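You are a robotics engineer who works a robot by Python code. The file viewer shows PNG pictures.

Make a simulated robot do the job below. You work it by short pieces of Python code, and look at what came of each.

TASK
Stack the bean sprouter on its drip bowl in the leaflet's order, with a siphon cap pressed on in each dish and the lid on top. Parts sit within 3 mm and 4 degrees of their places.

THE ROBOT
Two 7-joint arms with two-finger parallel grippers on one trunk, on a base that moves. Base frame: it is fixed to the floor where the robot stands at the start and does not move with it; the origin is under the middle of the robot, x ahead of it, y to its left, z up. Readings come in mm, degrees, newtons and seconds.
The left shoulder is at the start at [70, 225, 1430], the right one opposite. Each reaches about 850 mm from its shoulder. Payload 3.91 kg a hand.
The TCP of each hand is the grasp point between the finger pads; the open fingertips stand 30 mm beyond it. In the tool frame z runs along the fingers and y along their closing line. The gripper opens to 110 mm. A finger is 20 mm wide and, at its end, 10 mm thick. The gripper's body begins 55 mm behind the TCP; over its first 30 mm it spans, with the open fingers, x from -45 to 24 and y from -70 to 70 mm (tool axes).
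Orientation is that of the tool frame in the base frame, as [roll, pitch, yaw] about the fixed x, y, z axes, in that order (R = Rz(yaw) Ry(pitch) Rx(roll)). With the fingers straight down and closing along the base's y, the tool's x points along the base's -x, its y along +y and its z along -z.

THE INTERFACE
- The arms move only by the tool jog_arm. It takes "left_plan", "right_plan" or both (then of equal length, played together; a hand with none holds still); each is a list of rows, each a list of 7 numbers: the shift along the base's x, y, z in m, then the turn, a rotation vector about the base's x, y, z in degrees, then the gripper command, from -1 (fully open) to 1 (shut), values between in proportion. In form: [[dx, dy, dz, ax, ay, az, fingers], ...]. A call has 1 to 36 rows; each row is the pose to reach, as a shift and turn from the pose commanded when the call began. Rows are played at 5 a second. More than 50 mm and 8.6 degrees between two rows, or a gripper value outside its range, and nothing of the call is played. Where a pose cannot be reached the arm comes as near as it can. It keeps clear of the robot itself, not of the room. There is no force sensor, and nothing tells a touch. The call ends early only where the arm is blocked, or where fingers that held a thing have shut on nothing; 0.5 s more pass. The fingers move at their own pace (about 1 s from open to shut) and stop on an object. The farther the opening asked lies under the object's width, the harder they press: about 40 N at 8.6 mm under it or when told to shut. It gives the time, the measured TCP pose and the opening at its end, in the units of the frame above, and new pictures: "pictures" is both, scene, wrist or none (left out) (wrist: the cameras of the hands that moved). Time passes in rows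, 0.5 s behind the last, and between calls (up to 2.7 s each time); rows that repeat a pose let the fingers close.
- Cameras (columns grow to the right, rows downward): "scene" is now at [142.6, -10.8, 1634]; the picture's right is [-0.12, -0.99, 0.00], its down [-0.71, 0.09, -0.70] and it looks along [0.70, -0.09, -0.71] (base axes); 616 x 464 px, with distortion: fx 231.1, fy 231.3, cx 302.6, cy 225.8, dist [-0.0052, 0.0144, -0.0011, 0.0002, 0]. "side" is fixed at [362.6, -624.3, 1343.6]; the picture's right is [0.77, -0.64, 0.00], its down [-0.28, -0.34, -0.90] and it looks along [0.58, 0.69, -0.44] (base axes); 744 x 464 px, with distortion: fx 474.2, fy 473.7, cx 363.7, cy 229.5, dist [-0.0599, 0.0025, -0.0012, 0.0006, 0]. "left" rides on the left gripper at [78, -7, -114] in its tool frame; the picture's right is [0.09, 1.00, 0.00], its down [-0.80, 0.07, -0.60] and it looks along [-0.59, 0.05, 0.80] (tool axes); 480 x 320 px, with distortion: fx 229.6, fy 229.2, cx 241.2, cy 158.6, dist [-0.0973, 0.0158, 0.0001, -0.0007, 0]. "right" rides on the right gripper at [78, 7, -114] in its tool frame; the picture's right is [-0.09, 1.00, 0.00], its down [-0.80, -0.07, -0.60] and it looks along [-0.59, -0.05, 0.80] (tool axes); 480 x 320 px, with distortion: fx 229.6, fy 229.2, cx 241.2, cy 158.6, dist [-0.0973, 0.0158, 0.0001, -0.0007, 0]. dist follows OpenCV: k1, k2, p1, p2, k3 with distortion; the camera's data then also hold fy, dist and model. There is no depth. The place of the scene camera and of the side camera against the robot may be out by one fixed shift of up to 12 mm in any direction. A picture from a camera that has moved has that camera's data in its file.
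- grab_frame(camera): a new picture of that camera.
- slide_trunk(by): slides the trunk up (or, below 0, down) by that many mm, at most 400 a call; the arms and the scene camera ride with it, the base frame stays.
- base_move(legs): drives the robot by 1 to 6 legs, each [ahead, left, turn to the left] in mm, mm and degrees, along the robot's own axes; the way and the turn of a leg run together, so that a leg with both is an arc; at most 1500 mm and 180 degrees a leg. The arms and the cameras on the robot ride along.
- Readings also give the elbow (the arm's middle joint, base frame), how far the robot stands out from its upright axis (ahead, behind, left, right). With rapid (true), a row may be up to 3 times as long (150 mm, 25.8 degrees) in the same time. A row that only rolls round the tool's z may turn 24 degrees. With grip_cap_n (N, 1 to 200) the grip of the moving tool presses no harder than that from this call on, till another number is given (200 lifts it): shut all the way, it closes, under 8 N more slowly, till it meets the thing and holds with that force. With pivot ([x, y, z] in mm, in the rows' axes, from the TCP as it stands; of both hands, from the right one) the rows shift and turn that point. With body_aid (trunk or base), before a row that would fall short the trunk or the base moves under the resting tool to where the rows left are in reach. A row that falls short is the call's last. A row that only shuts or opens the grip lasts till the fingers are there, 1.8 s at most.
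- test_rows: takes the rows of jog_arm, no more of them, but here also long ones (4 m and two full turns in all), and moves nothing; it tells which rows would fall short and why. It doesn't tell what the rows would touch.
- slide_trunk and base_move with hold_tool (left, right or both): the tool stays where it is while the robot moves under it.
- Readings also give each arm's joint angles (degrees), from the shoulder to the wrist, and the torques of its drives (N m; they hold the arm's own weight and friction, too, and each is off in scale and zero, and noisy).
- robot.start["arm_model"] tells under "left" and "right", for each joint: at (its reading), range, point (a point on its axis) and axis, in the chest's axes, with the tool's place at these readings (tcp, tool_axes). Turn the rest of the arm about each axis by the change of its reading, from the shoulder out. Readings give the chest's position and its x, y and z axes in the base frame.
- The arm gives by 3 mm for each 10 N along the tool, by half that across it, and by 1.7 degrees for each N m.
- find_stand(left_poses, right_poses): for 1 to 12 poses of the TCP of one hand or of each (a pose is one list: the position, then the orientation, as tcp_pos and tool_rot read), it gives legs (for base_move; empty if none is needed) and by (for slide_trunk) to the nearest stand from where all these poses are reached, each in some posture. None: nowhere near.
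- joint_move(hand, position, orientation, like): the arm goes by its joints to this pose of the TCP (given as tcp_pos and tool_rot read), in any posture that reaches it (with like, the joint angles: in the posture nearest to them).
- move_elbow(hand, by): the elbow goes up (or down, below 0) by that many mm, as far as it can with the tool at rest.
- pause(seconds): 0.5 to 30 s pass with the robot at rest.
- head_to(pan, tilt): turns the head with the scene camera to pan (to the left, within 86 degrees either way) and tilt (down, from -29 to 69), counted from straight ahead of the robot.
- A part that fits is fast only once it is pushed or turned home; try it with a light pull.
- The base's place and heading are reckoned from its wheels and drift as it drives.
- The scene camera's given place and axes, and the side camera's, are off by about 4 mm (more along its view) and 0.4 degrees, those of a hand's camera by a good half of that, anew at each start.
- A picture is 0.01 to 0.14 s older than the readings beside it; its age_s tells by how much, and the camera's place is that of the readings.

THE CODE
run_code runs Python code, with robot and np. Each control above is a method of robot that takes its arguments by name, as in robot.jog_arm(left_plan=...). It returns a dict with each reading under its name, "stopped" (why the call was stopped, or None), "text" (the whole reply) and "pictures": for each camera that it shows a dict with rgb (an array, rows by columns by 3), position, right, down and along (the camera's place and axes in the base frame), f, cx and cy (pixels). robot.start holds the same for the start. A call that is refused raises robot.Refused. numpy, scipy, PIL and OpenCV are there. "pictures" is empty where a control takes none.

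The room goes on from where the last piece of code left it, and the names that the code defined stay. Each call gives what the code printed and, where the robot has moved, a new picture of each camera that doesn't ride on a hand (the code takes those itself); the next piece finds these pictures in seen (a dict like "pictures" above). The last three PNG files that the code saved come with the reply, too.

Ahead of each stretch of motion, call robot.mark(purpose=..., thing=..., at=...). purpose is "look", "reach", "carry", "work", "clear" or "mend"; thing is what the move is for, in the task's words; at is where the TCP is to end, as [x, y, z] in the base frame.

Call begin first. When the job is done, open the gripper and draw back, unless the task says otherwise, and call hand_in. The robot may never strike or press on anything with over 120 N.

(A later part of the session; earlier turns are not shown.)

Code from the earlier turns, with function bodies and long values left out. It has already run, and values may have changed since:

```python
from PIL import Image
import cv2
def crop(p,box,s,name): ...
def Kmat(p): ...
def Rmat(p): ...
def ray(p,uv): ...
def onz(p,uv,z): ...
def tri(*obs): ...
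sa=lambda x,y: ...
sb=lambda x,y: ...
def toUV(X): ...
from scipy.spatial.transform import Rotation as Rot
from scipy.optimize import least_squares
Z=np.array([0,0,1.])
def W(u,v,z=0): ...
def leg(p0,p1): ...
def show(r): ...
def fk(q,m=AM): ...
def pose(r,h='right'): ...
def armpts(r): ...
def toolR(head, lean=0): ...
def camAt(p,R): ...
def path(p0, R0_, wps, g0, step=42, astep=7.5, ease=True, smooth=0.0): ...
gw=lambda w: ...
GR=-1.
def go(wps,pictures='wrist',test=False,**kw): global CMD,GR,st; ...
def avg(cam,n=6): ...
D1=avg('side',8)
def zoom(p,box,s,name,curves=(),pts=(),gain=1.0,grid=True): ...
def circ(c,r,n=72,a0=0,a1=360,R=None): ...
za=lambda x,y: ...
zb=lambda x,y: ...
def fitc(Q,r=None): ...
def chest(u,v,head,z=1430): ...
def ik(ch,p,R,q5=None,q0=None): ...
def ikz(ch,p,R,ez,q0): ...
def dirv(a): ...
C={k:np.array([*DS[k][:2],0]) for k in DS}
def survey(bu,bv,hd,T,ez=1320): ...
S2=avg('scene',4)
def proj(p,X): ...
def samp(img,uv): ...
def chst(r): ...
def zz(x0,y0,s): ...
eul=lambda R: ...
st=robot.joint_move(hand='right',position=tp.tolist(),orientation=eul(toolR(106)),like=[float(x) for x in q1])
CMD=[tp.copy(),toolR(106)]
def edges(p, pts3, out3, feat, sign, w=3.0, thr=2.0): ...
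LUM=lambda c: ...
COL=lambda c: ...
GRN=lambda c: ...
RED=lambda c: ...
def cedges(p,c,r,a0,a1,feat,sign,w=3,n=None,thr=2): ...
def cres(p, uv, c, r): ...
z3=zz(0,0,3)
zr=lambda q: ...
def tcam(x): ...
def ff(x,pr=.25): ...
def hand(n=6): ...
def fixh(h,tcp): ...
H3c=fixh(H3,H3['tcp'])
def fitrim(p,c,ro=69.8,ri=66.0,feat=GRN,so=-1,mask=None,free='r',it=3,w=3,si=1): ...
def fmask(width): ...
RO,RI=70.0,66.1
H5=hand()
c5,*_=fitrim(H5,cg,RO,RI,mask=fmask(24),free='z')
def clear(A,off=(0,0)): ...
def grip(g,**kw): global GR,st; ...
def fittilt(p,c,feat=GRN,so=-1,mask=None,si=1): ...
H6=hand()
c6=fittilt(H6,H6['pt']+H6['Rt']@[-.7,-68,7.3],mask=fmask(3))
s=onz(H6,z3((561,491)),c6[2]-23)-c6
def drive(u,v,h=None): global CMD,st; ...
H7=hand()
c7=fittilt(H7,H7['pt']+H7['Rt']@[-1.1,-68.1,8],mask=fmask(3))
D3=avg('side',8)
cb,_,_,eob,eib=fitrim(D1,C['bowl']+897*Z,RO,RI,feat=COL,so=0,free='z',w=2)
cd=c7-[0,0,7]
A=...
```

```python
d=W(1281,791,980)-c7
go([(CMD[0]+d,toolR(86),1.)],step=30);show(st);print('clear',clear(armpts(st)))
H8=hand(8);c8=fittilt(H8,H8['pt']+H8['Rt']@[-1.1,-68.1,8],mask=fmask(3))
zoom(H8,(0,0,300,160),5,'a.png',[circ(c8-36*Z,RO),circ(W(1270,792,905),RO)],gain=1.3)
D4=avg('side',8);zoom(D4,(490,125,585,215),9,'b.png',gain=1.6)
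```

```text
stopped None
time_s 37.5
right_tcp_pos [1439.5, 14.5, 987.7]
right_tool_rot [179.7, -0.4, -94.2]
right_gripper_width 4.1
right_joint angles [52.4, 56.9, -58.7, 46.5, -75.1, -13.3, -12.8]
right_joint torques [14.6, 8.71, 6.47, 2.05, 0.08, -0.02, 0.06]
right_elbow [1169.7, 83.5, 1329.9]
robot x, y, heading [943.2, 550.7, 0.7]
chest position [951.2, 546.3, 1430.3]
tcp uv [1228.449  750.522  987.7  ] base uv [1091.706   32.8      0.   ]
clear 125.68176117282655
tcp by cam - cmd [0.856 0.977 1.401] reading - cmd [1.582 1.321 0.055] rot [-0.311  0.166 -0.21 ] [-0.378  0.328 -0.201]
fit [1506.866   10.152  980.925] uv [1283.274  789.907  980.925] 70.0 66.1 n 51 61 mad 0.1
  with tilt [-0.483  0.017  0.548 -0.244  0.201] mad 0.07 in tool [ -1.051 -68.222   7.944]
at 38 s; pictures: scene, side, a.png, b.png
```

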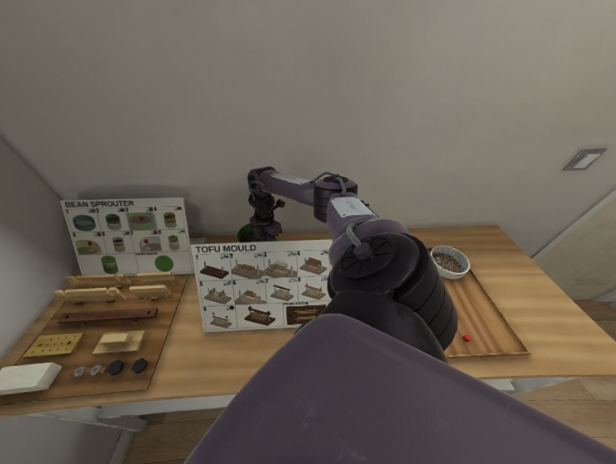

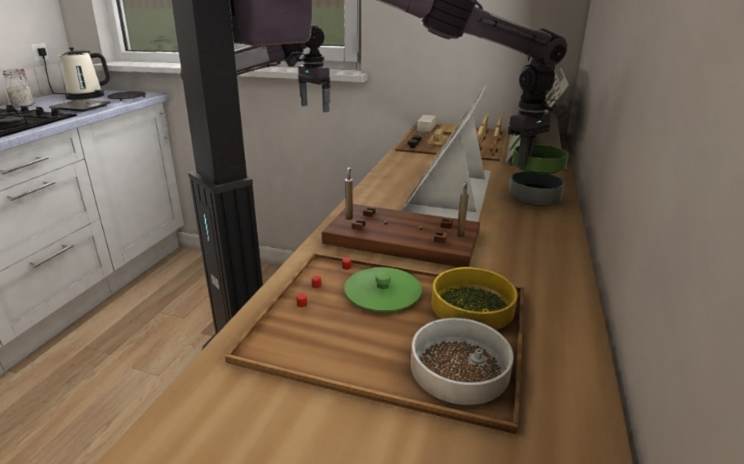

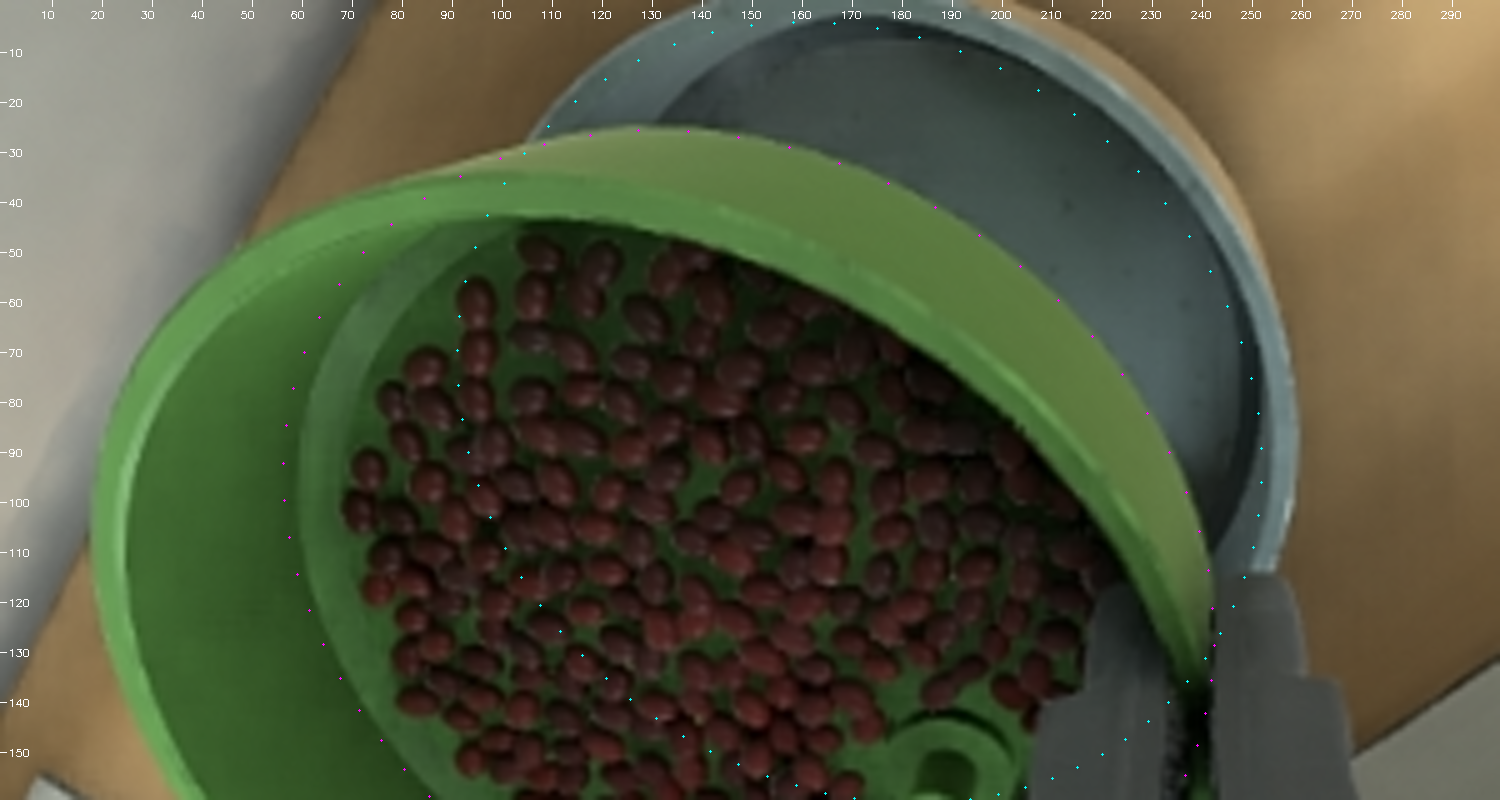

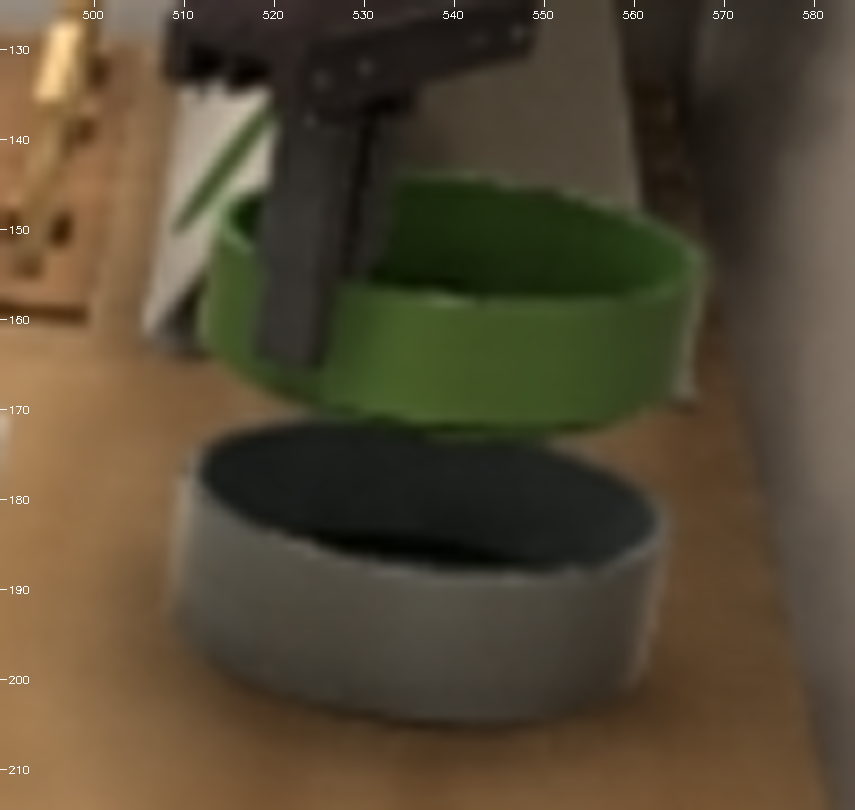

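```python
def heldmask(p,c,width,r=71.5,h=36):
    m=np.zeros((320,480),np.uint8);q=proj(p,np.vstack([circ(c,r),circ(c-h*Z,r)]))
    cv2.fillConvexPoly(m,cv2.convexHull(q.astype(np.int32)),1);m=cv2.dilate(m,np.ones((5,5),np.uint8));fm=fmask(width)
    return lambda uv:(m[uv[:,1].round().astype(int).clip(0,319),uv[:,0].round().astype(int).clip(0,479)]==0)&fm(uv)
z5=zz(0,0,5)
x,e=fitc(onz(H8,z5([(528,140),(600,55),(680,5),(1100,68),(1230,225),(1298,440),(1278,560)]),905));print(toUV([*x[:2],0]),x,e)
BLU=lambda c:c[...,2]-c[...,0]
def fitarc(p,c,mask,feat,so,zfix=None,inner=True,w=3,ia=60):
    c=np.array(c,float)
    for k in range(3):
        d=p['position']-c;ac=np.degrees(np.arctan2(d[1],d[0]));ha=np.degrees(np.arccos(min(1,RO/np.linalg.norm(d[:2]))))
        eo=cedges(p,c,RO,ac+ha+3,ac+360-ha-3,feat,so,w,n=250);eo=eo[mask(eo)]
        ei=cedges(p,c,RI,ac-ha,ac+ha,LUM,1,w,n=70);ei=ei[mask(ei)]
        def rr(x):
            cc=c+x
            return np.r_[cres(p,eo,cc,RO) if len(eo) else [],cres(p,ei,cc,RI) if inner and len(ei) else [],0 if zfix is None else 0.3*(cc[2]-zfix)*np.ones(200)]
        if zfix is not None: c[2]=zfix
        f=least_squares(rr,np.zeros(3),loss='cauchy',f_scale=.3);c=c+f.x;w=2
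    print('arc fit',c,'uv',toUV(c),len(eo),len(ei),'mad',np.median(np.abs(f.fun[:len(eo)+len(ei)*inner])).round(2));return c,np.vstack([eo,ei])
cb8,E=fitarc(H8,[*x[:2],905],heldmask(H8,c8,3),BLU,-1)
fitarc(H8,cb8,heldmask(H8,c8,3),BLU,-1,inner=False)
print('bowl - dish',cb8-c8,toUV(cb8-c8))
zoom(H8,(80,0,280,130),7,'a.png',[circ(cb8,RO),circ(cb8,RI),circ(cb8-46*Z,RO)],pts=E[::5],gain=1.3)
o=W(0,3.5,-5)
zoom(D4,(490,125,585,215),9,'b.png',[circ(c8+o,68),circ(c8+o-36*Z,70),circ(cb8+o,68),circ(cb8+o-46*Z,70)],gain=1.6)
```

```text
[1264.167  791.781    0.   ] [1491.654   -1.562   71.354] 0.9940658801484403
arc fit [1490.276   -2.438  908.714] uv [1262.534  791.794  908.714] 42 70 mad 0.06
arc fit [1490.173   -2.551  908.275] uv [1262.386  791.835  908.275] 41 70 mad 0.05
bowl - dish [-16.589 -12.591 -72.211] [-20.741   1.887 -72.211]
at 38 s; pictures: a.png, b.png
```

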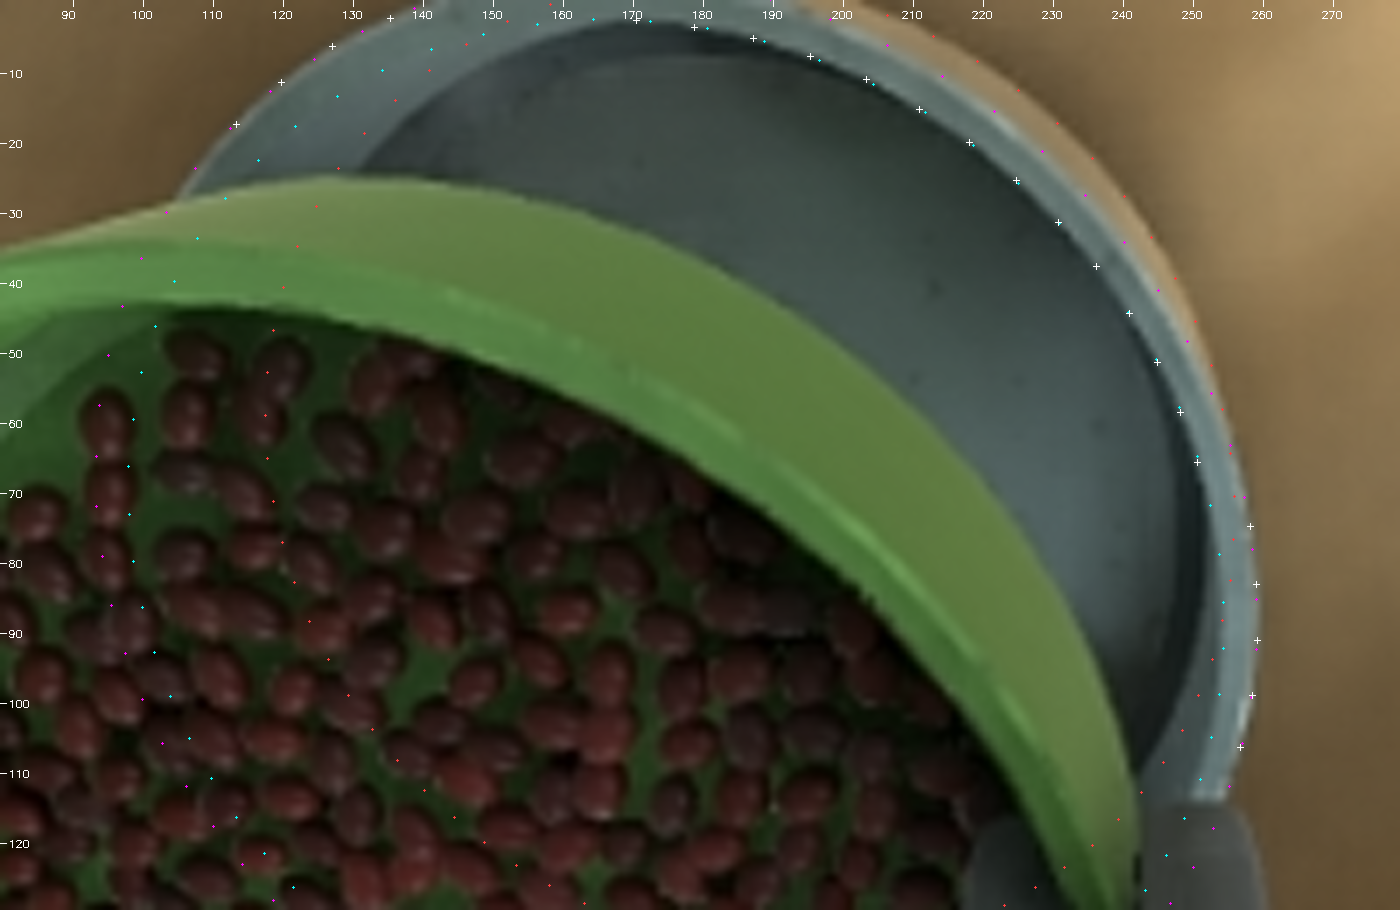

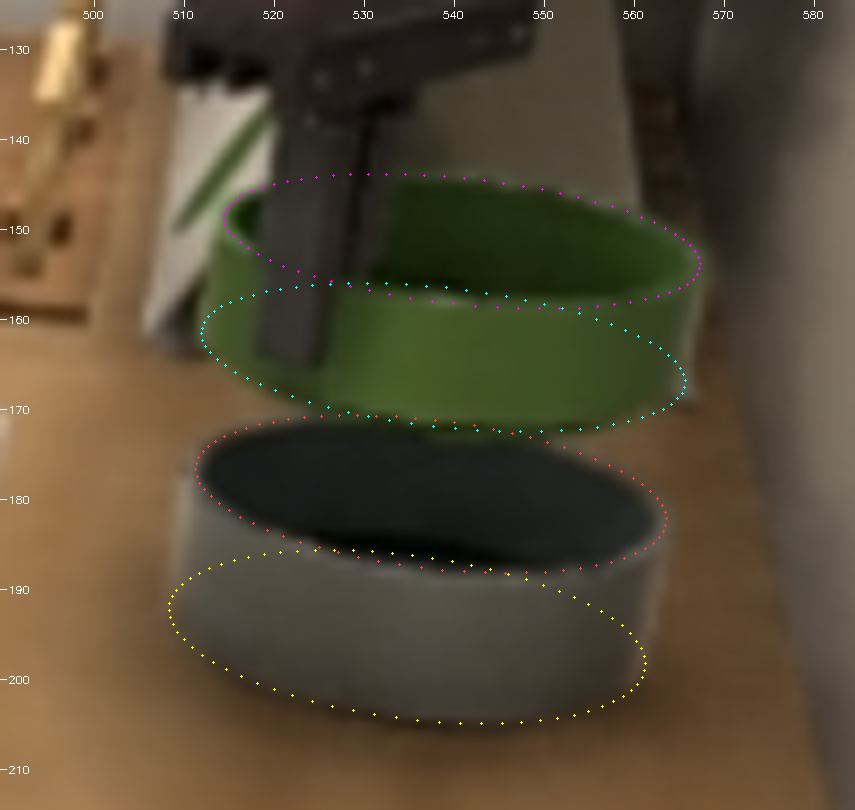

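```python
d=cb8-c8+[0,0,36+12]
go([(CMD[0]+d,toolR(86),1.)],step=12);show(st);print('clear',clear(armpts(st)))
H9=hand(8);c9=fittilt(H9,H9['pt']+H9['Rt']@[-1.1,-68.1,8],mask=fmask(3))
cb9,E=fitarc(H9,cb8,heldmask(H9,c9,3,r=70.3),BLU,-1)
print('bowl - dish',cb9-c9,toUV(cb9-c9))
zoom(H9,(60,0,280,140),6,'a.png',[circ(c9-36*Z,RO),circ(cb9,RO),circ(cb9,RI)],pts=E[::5],gain=1.3)
D5=avg('side',8);zoom(D5,(490,125,585,215),9,'b.png',gain=1.6)
```

```text
stopped None
time_s 38.8
right_tcp_pos [1422.5, -0.7, 963.9]
right_tool_rot [179.8, -0.3, -94.3]
right_gripper_width 4.1
right_joint angles [49.1, 57.2, -59.1, 44.5, -71.4, -11.2, -15.6]
right_joint torques [14.36, 8.88, 5.83, 1.82, 0.06, -0.09, 0.0]
right_elbow [1161.1, 82.9, 1323.5]
robot x, y, heading [943.2, 550.7, 0.7]
chest position [951.0, 546.1, 1430.3]
tcp uv [1205.977  754.404  963.9  ] base uv [1091.706   32.8      0.   ]
clear 128.32929688530913
tcp by cam - cmd [ 0.688  0.309 -0.678] reading - cmd [ 1.172 -1.289  0.466] rot [-0.232  0.147 -0.286] [-0.285  0.221 -0.301]
fit [1489.917   -3.204  954.787] uv [1261.823  792.253  954.787] 70.0 66.1 n 51 61 mad 0.11
  with tilt [-0.279  0.018  0.306 -0.18   0.111] mad 0.09 in tool [ -1.018 -68.035   7.811]
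numpy/_core/fromnumeric.py:3860: RuntimeWarning: Mean of empty slice.
  return _methods._mean(a, axis=axis, dtype=dtype,
numpy/_core/_methods.py:144: RuntimeWarning: invalid value encountered in scalar divide
  ret = ret.dtype.type(ret / rcount)
arc fit [1490.276   -2.438  908.714] uv [1262.534  791.794  908.714] 0 0 mad nan
bowl - dish [  0.359   0.766 -46.073] [  0.711  -0.459 -46.073]
at 39 s; pictures: scene, side, a.png, b.png
```

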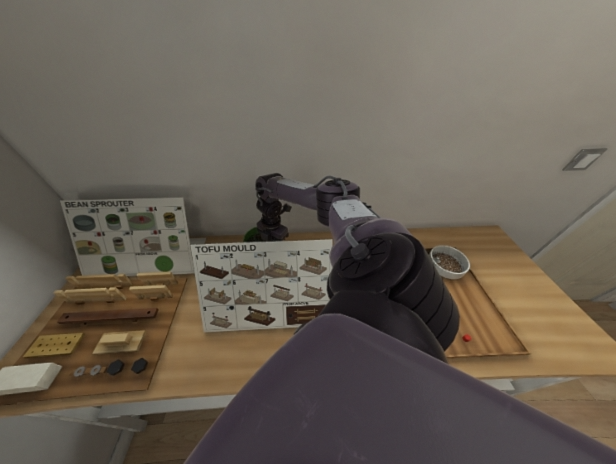

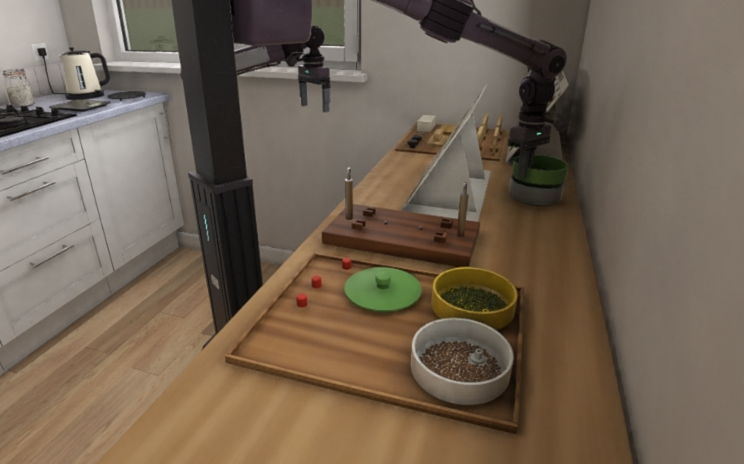

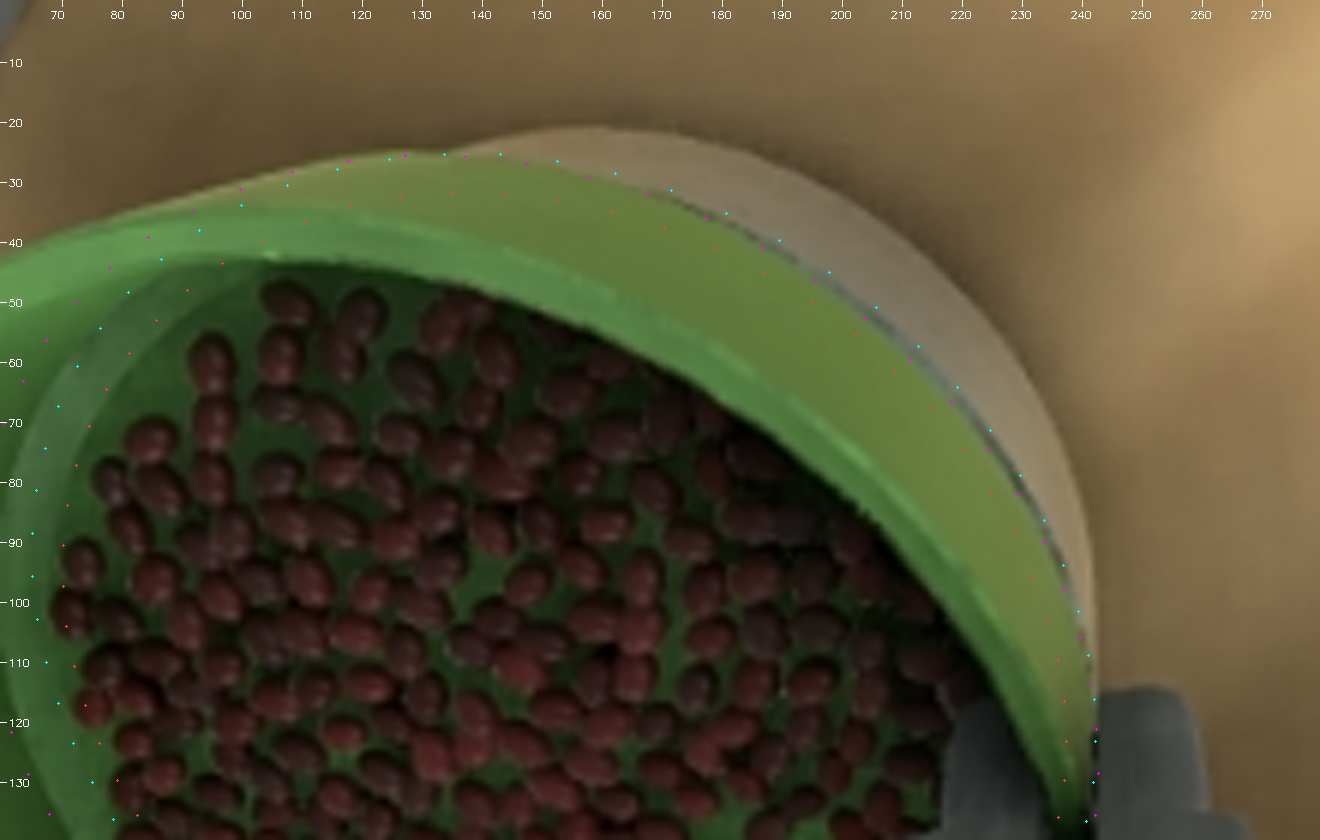

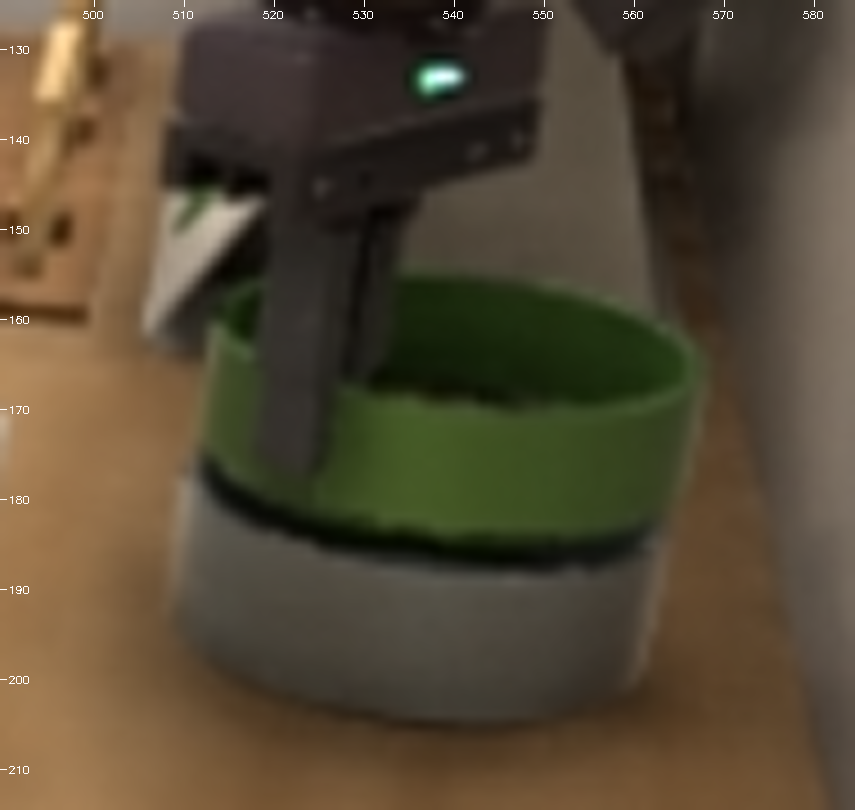

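```python
go([(CMD[0]+W(1.0,-.7,-3),toolR(86),1.),(CMD[0]+W(1.0,-.7,-11.8),toolR(86),1.)],step=5);show(st)
H10=hand(8);c10=fittilt(H10,H10['pt']+H10['Rt']@[-1.1,-68.1,8],mask=fmask(3))
zoom(H10,(60,0,280,140),6,'a.png',[circ(c10-36*Z,RO),circ(c10-82*Z,RO)],gain=1.3)
D6=avg('side',8);zoom(D6,(490,125,585,215),9,'b.png',[circ(cb8+o+36*Z,68),circ(cb8+o,70)],gain=1.6)
```

```text
stopped None
time_s 40.3
right_tcp_pos [1423.3, 2.8, 950.4]
right_tool_rot [179.8, -0.1, -94.2]
right_gripper_width 4.0
right_joint angles [48.9, 55.5, -59.6, 41.9, -70.2, -10.8, -16.8]
right_joint torques [14.29, 9.03, 5.08, 1.48, -0.11, -0.17, -0.01]
right_elbow [1165.1, 89.5, 1316.4]
robot x, y, heading [943.2, 550.7, 0.7]
chest position [950.9, 546.3, 1430.3]
tcp uv [1208.511  751.86   950.4  ] base uv [1091.706   32.8      0.   ]
tcp by cam - cmd [0.174 0.574 0.602] reading - cmd [ 1.495  1.088 -1.234] rot [-0.145  0.322 -0.221] [-0.085  0.207 -0.2  ]
fit [1490.053   -1.733  943.735] uv [1262.718  791.078  943.735] 70.0 66.1 n 51 61 mad 0.06
  with tilt [-0.319 -0.001  0.461 -0.087  0.206] mad 0.06 in tool [ -1.026 -68.23    8.128]
at 40 s; pictures: scene, side, a.png, b.png
```

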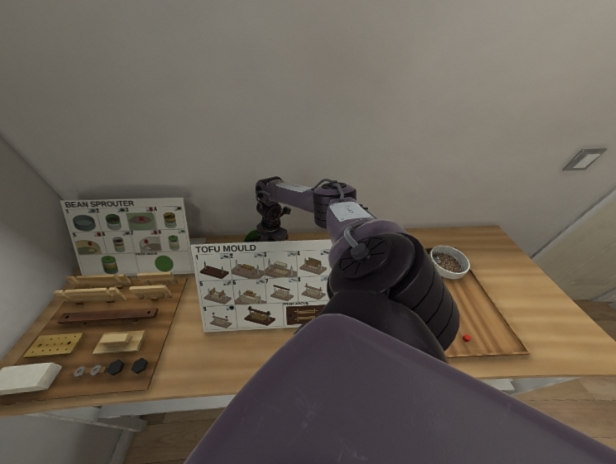

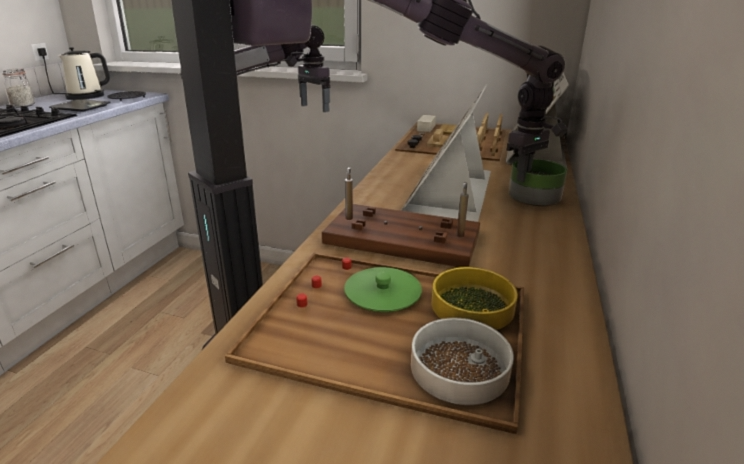

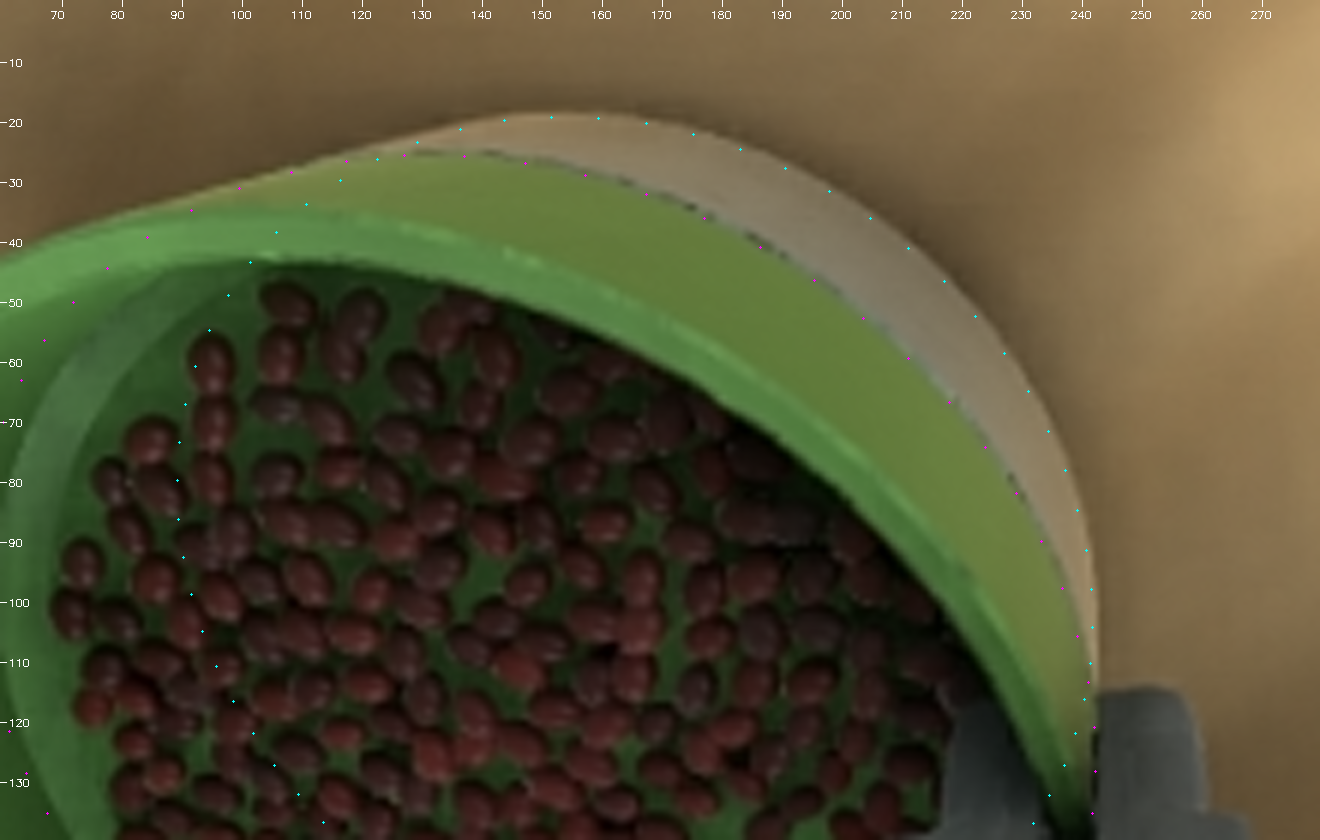

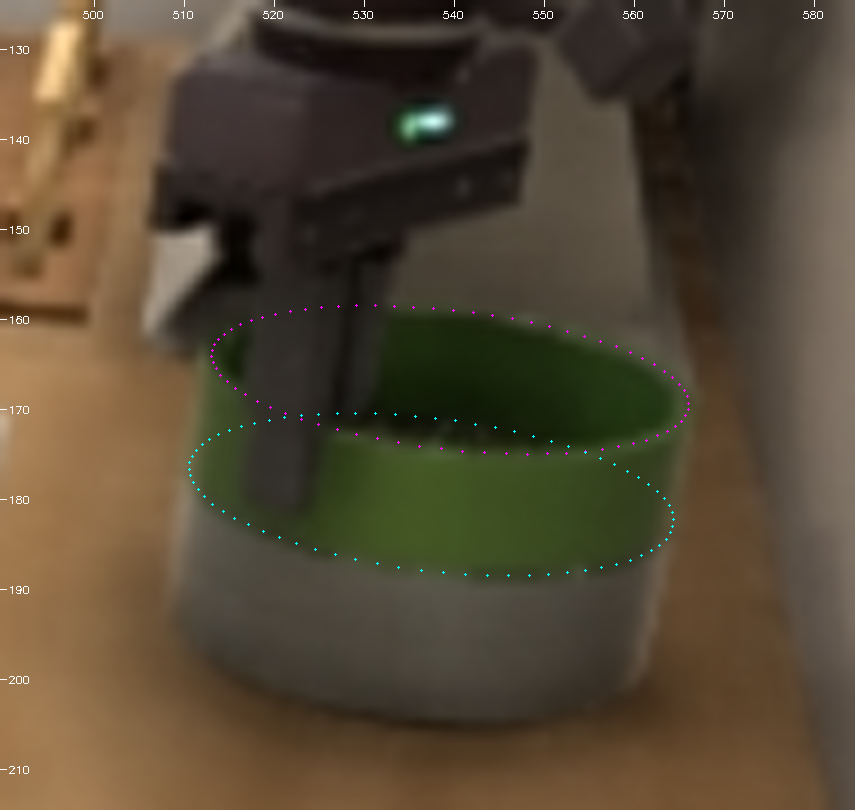

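```python
robot.mark(purpose='clear',thing='green dish',at=(CMD[0]+[0,0,50]).tolist())
grip(gw(20))
go([(CMD[0]+[0,0,28],toolR(86),gw(20)),(CMD[0]+[0,0,50],toolR(88),gw(34))],step=22);show(st)
H11=hand(8);c11=fittilt(H11,c10,mask=fmask(34))
zoom(H11,(0,0,300,210),5,'a.png',[circ(c11,RO),circ(c11-36*Z,RO),circ(c11-82*Z,RO)],gain=1.3)
```

```text
width 20.0 None
stopped None
time_s 42.4
right_tcp_pos [1424.1, 1.9, 1001.7]
right_tool_rot [179.7, -0.1, -92.1]
right_gripper_width 34.3
right_joint angles [51.0, 60.8, -57.8, 50.5, -76.3, -12.0, -14.3]
right_joint torques [13.32, 9.31, 6.49, 1.67, -0.19, 0.01, 0.06]
right_elbow [1151.2, 73.3, 1337.4]
robot x, y, heading [943.2, 550.7, 0.7]
chest position [950.8, 546.4, 1430.3]
tcp uv [1208.712  753.047 1001.7  ] base uv [1091.706   32.8      0.   ]
tcp by cam - cmd [ 1.745  2.109 -0.592] reading - cmd [2.295 0.188 0.066] rot [-0.076  0.328 -0.211] [-0.089  0.303 -0.1  ]
fit [1490.273   -0.477  943.81 ] uv [1263.57   790.129  943.81 ] 70.0 66.1 n 96 96 mad 0.07
  with tilt [ 0.016 -0.019 -0.112  0.142 -0.112] mad 0.06 in tool [  1.634 -67.162  56.855]
at 42 s; pictures: scene, side, a.png
```

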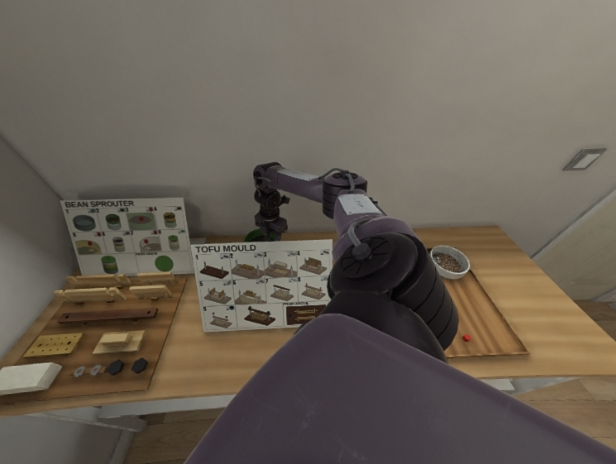

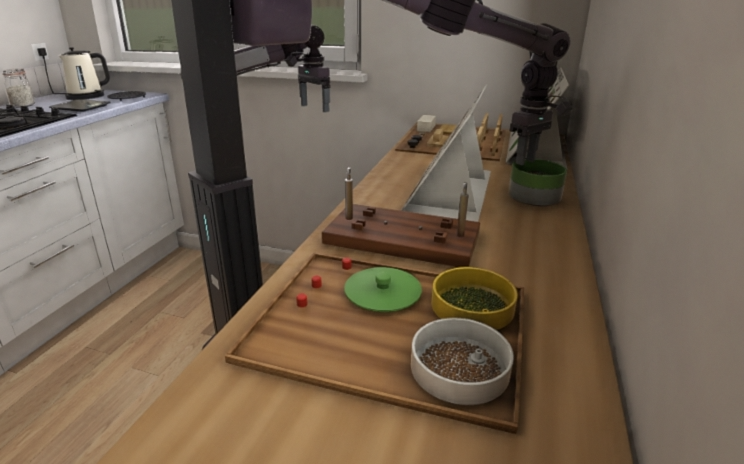

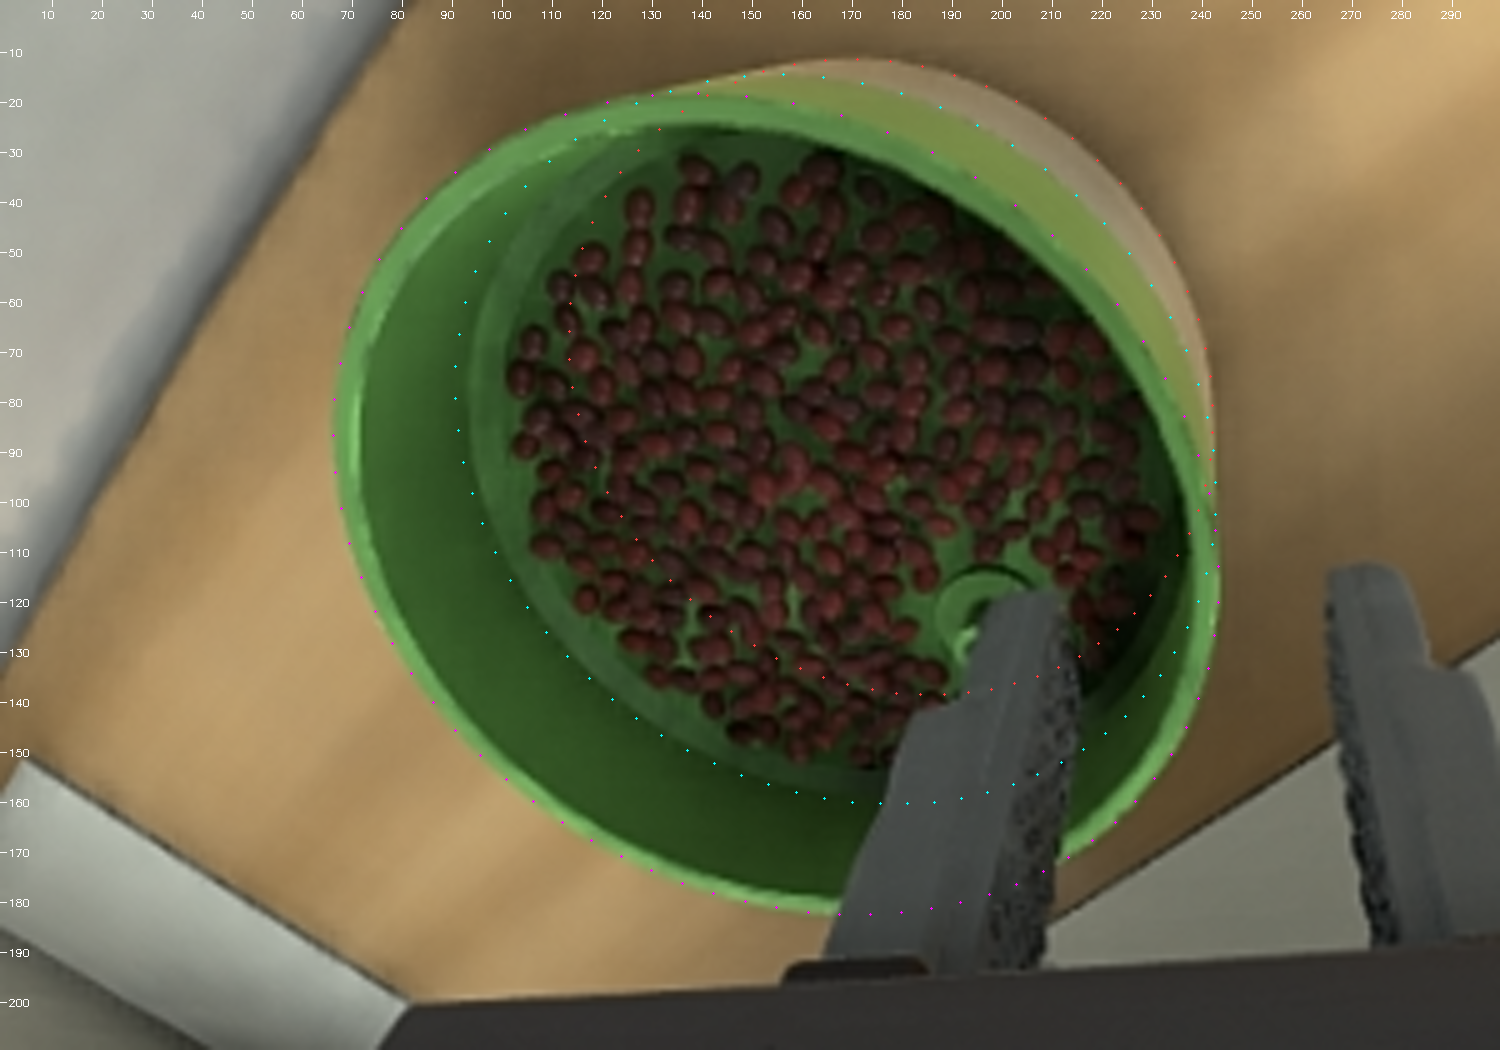

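```python
robot.mark(purpose='reach',thing='siphon cap',at=W(745,434,900).tolist())
drive(490,25)
S4=avg('scene',4)
def reds(p,thr=25,minpx=6):
    m=(RED(p['rgbf'])-0.3*p['rgbf'][...,1]>thr).astype(np.uint8);n,l,s,c=cv2.connectedComponentsWithStats(m)
    return [(c[i],s[i,4]) for i in range(1,n) if s[i,4]>=minpx]
for c_,n in reds(S4): print(c_,n,toUV(onz(S4,c_,875)))
for c_,n in reds(S2): print('S2',c_,n,toUV(onz(S2,c_,875)))
for c_,n in reds(H3c,minpx=60): print('H3',c_,n,toUV(onz(H3c,c_,873)))
H12=hand(6);zoom(H12,(0,0,480,220),3,'a.png',gain=1.2)
```

```text
stopped None
time_s 46.3
right_tcp_pos [910.4, -309.4, 1000.4]
right_tool_rot [179.7, -0.1, -92.0]
right_gripper_width 34.3
right_joint angles [51.0, 60.9, -57.7, 50.5, -76.3, -11.9, -14.3]
right_joint torques [14.24, 8.24, 5.92, 1.57, -0.16, -0.17, -0.05]
right_elbow [643.4, -237.1, 1336.9]
robot x, y, heading [434.1, 239.4, 0.6]
chest position [437.6, 234.7, 1428.5]
tcp uv [ 608.106  744.825 1000.4  ] base uv [495.     27.015   0.   ]
cmd-meas [-0.873  0.211  1.234]
[232.421 337.842] 38 [736.742 439.843 875.   ]
[277.5 345.5] 28 [594.295 409.086 875.   ]
[257.429 346.943] 35 [655.766 408.428 875.   ]
S2 [175.529 354.569] 51 [746.537 450.488 875.   ]
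S2 [200.822 364.378] 45 [664.385 418.9   875.   ]
S2 [222.511 363.089] 45 [601.909 418.1   875.   ]
H3 [176.729 186.635] 170 [598.635 411.214 873.   ]
tcp by cam - cmd [-0.326  0.292 -1.265] reading - cmd [ 0.873 -0.211 -1.234] rot [ 0.001  0.196 -0.151] [-0.09   0.303 -0.097]
at 46 s; pictures: scene, side, a.png
```

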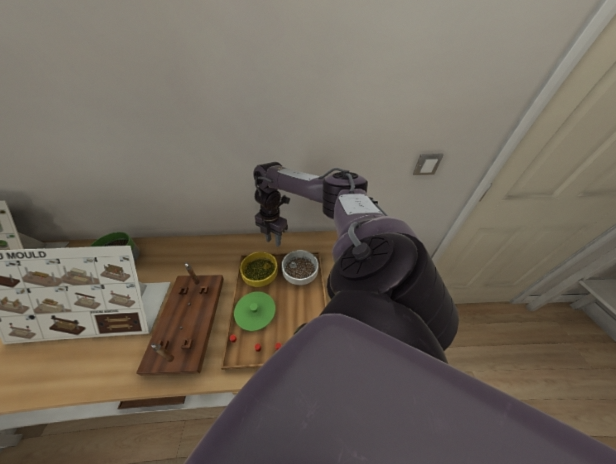

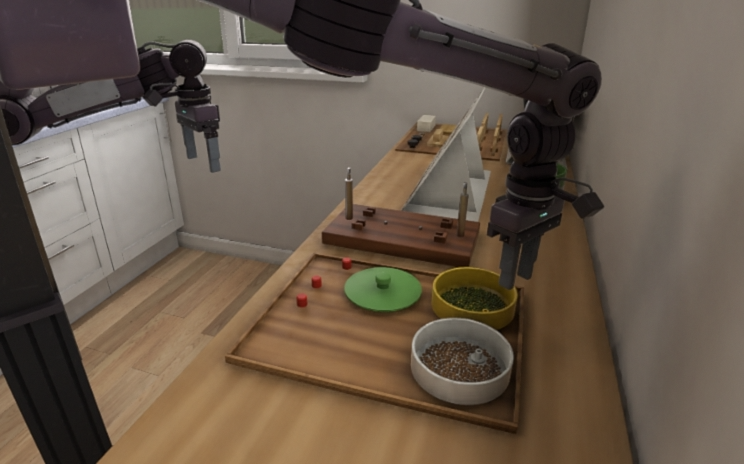

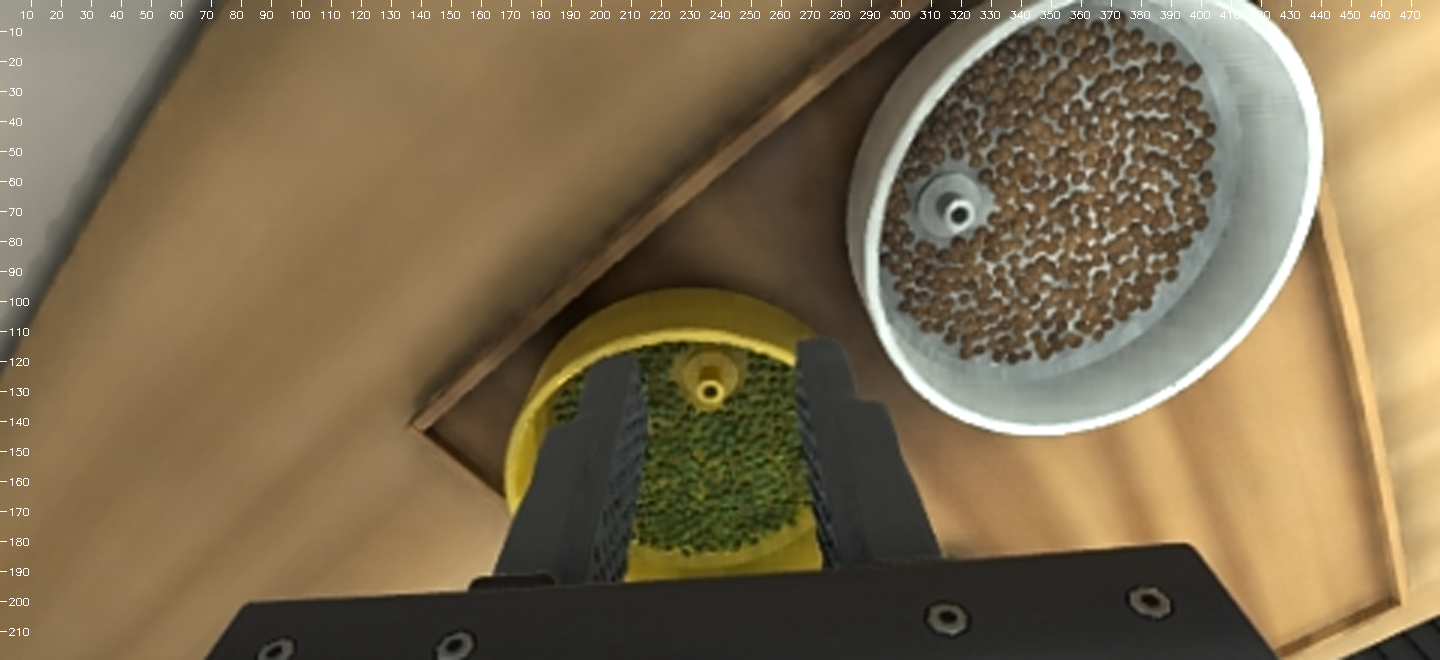

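```python
YEL=lambda c:c[...,1]-c[...,2]
x,e=fitc(onz(H12,z3([(862,260),(1050,436),(1323,140),(1260,5),(1200,370),(920,100)]),906));cw12,*_=fitrim(H12,[*x[:2],906],RO,RI,feat=BLU,so=-1,mask=fmask(34),free='z')
x,e=fitc(onz(H12,z3([(505,490),(550,385),(690,328),(790,350)]),906),r=70);cy12,*_=fitrim(H12,cw12+W(161.5,0,0),RO,RI,feat=YEL,so=-1,mask=fmask(34),free='xy',w=4,it=4)
for c_,q in((cw12,(959,214)),(cy12,(710,391))):
    s=onz(H12,z3(q),c_[2]-23)-c_;print('spout',np.linalg.norm(s[:2]),np.degrees(np.arctan2(s[1],s[0])))
go([(W(734,433,942),toolR(95),gw(36))]);show(st)
H13=hand(8);zoom(H13,(160,40,320,190),7,'a.png',gain=1.2)
for c_,n in reds(H13,minpx=60): print(c_,n,toUV(onz(H13,c_,873)))
```

```text
fit [ 794.853 -309.288  905.494] uv [510.176 683.499 905.494] 70.0 66.1 n 97 80 mad 0.09
Traceback (most recent call last):
  File "code22", line 16, in <lambda>
    f=least_squares(lambda x:np.r_[cres(p,eo,c+[*x,0],ro),cres(p,ei,c+[*x,0],ri)],np.zeros(2),loss='cauchy',f_scale=.3);c=c+[*f.x,0]
                                   ~~~~^^^^^^^^^^^^^^^^^^
  File "code18", line 30, in cres
    X=onz(p,uv,c[2]);d=X-c;d/=np.linalg.norm(d,axis=1)[:,None];Y=c+r*d
  File "code2", line 15, in onz
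    d=ray(p,uv); o=np.array(p['position'])
  File "code2", line 6, in ray
    x=cv2.undistortPointsIter(np.array(uv,float).reshape(-1,1,2),Kmat(p),np.array(p['dist'],float),None,None,(3,100,1e-9)).reshape(-1,2)
      ~~~~~~~~~~~~~~~~~~~~~~~^^^^^^^^^^^^^^^^^^^^^^^^^^^^^^^^^^^^^^^^^^^^^^^^^^^^^^^^^^^^^^^^^^^^^^^^^^^^^^^^^^^^^^^^^^^^^
cv2.error: OpenCV(4.12.0) /io/opencv/modules/calib3d/src/undistort.dispatch.cpp:347: error: (-215:Assertion failed) CV_IS_MAT(_src) && CV_IS_MAT(_dst) && (_src->rows == 1 || _src->cols == 1) && (_dst->rows == 1 || _dst->cols == 1) && _src->cols + _src->rows - 1 == _dst->rows + _dst->cols - 1 && (CV_MAT_TYPE(_src->type) == CV_32FC2 || CV_MAT_TYPE(_src->type) == CV_64FC2) && (CV_MAT_TYPE(_dst->type) == CV_32FC2 || CV_MAT_TYPE(_dst->type) == CV_64FC2) in function 'cvUndistortPointsInternal'
at 46 s; pictures: none, as the robot has not moved
```

```python
_cres=cres
def cres(p,uv,c,r): return _cres(p,uv,c,r) if len(uv) else np.zeros(0)
s=onz(H12,z3((959,214)),cw12[2]-23)-cw12;print('white spout',np.linalg.norm(s[:2]),np.degrees(np.arctan2(s[1],s[0])))
go([(W(734,433,942),toolR(95),gw(36))]);show(st)
H13=hand(8);zoom(H13,(160,40,320,190),7,'a.png',gain=1.2)
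for c_,n in reds(H13,minpx=60): print(c_,n,toUV(onz(H13,c_,873)))
```

```text
white spout 35.479599460081324 -8.373861191293235
stopped None
time_s 49.0
right_tcp_pos [852.6, 21.6, 941.8]
right_tool_rot [179.6, 0.0, -85.3]
right_gripper_width 37.1
right_joint angles [41.4, 45.6, -66.6, 91.6, -75.7, -32.0, 30.9]
right_joint torques [12.66, 4.06, 7.39, 4.19, -0.02, -0.05, -0.02]
right_elbow [662.7, -183.6, 1268.4]
robot x, y, heading [434.0, 239.4, 0.6]
chest position [438.9, 236.2, 1430.9]
tcp uv [734.492 433.491 941.8  ] base uv [494.916  26.962   0.   ]
tcp by cam - cmd [-0.25   1.981  1.048] reading - cmd [ 0.678 -0.156 -0.2  ] rot [-0.038  0.442 -0.276] [-0.034  0.399 -0.3  ]
[421.716  47.157] 803 [590.863 398.333 873.   ]
[344.731  86.953] 618 [654.349 399.043 873.   ]
[239.767 105.994] 536 [734.952 429.776 873.   ]
at 49 s; pictures: scene, side, a.png
```

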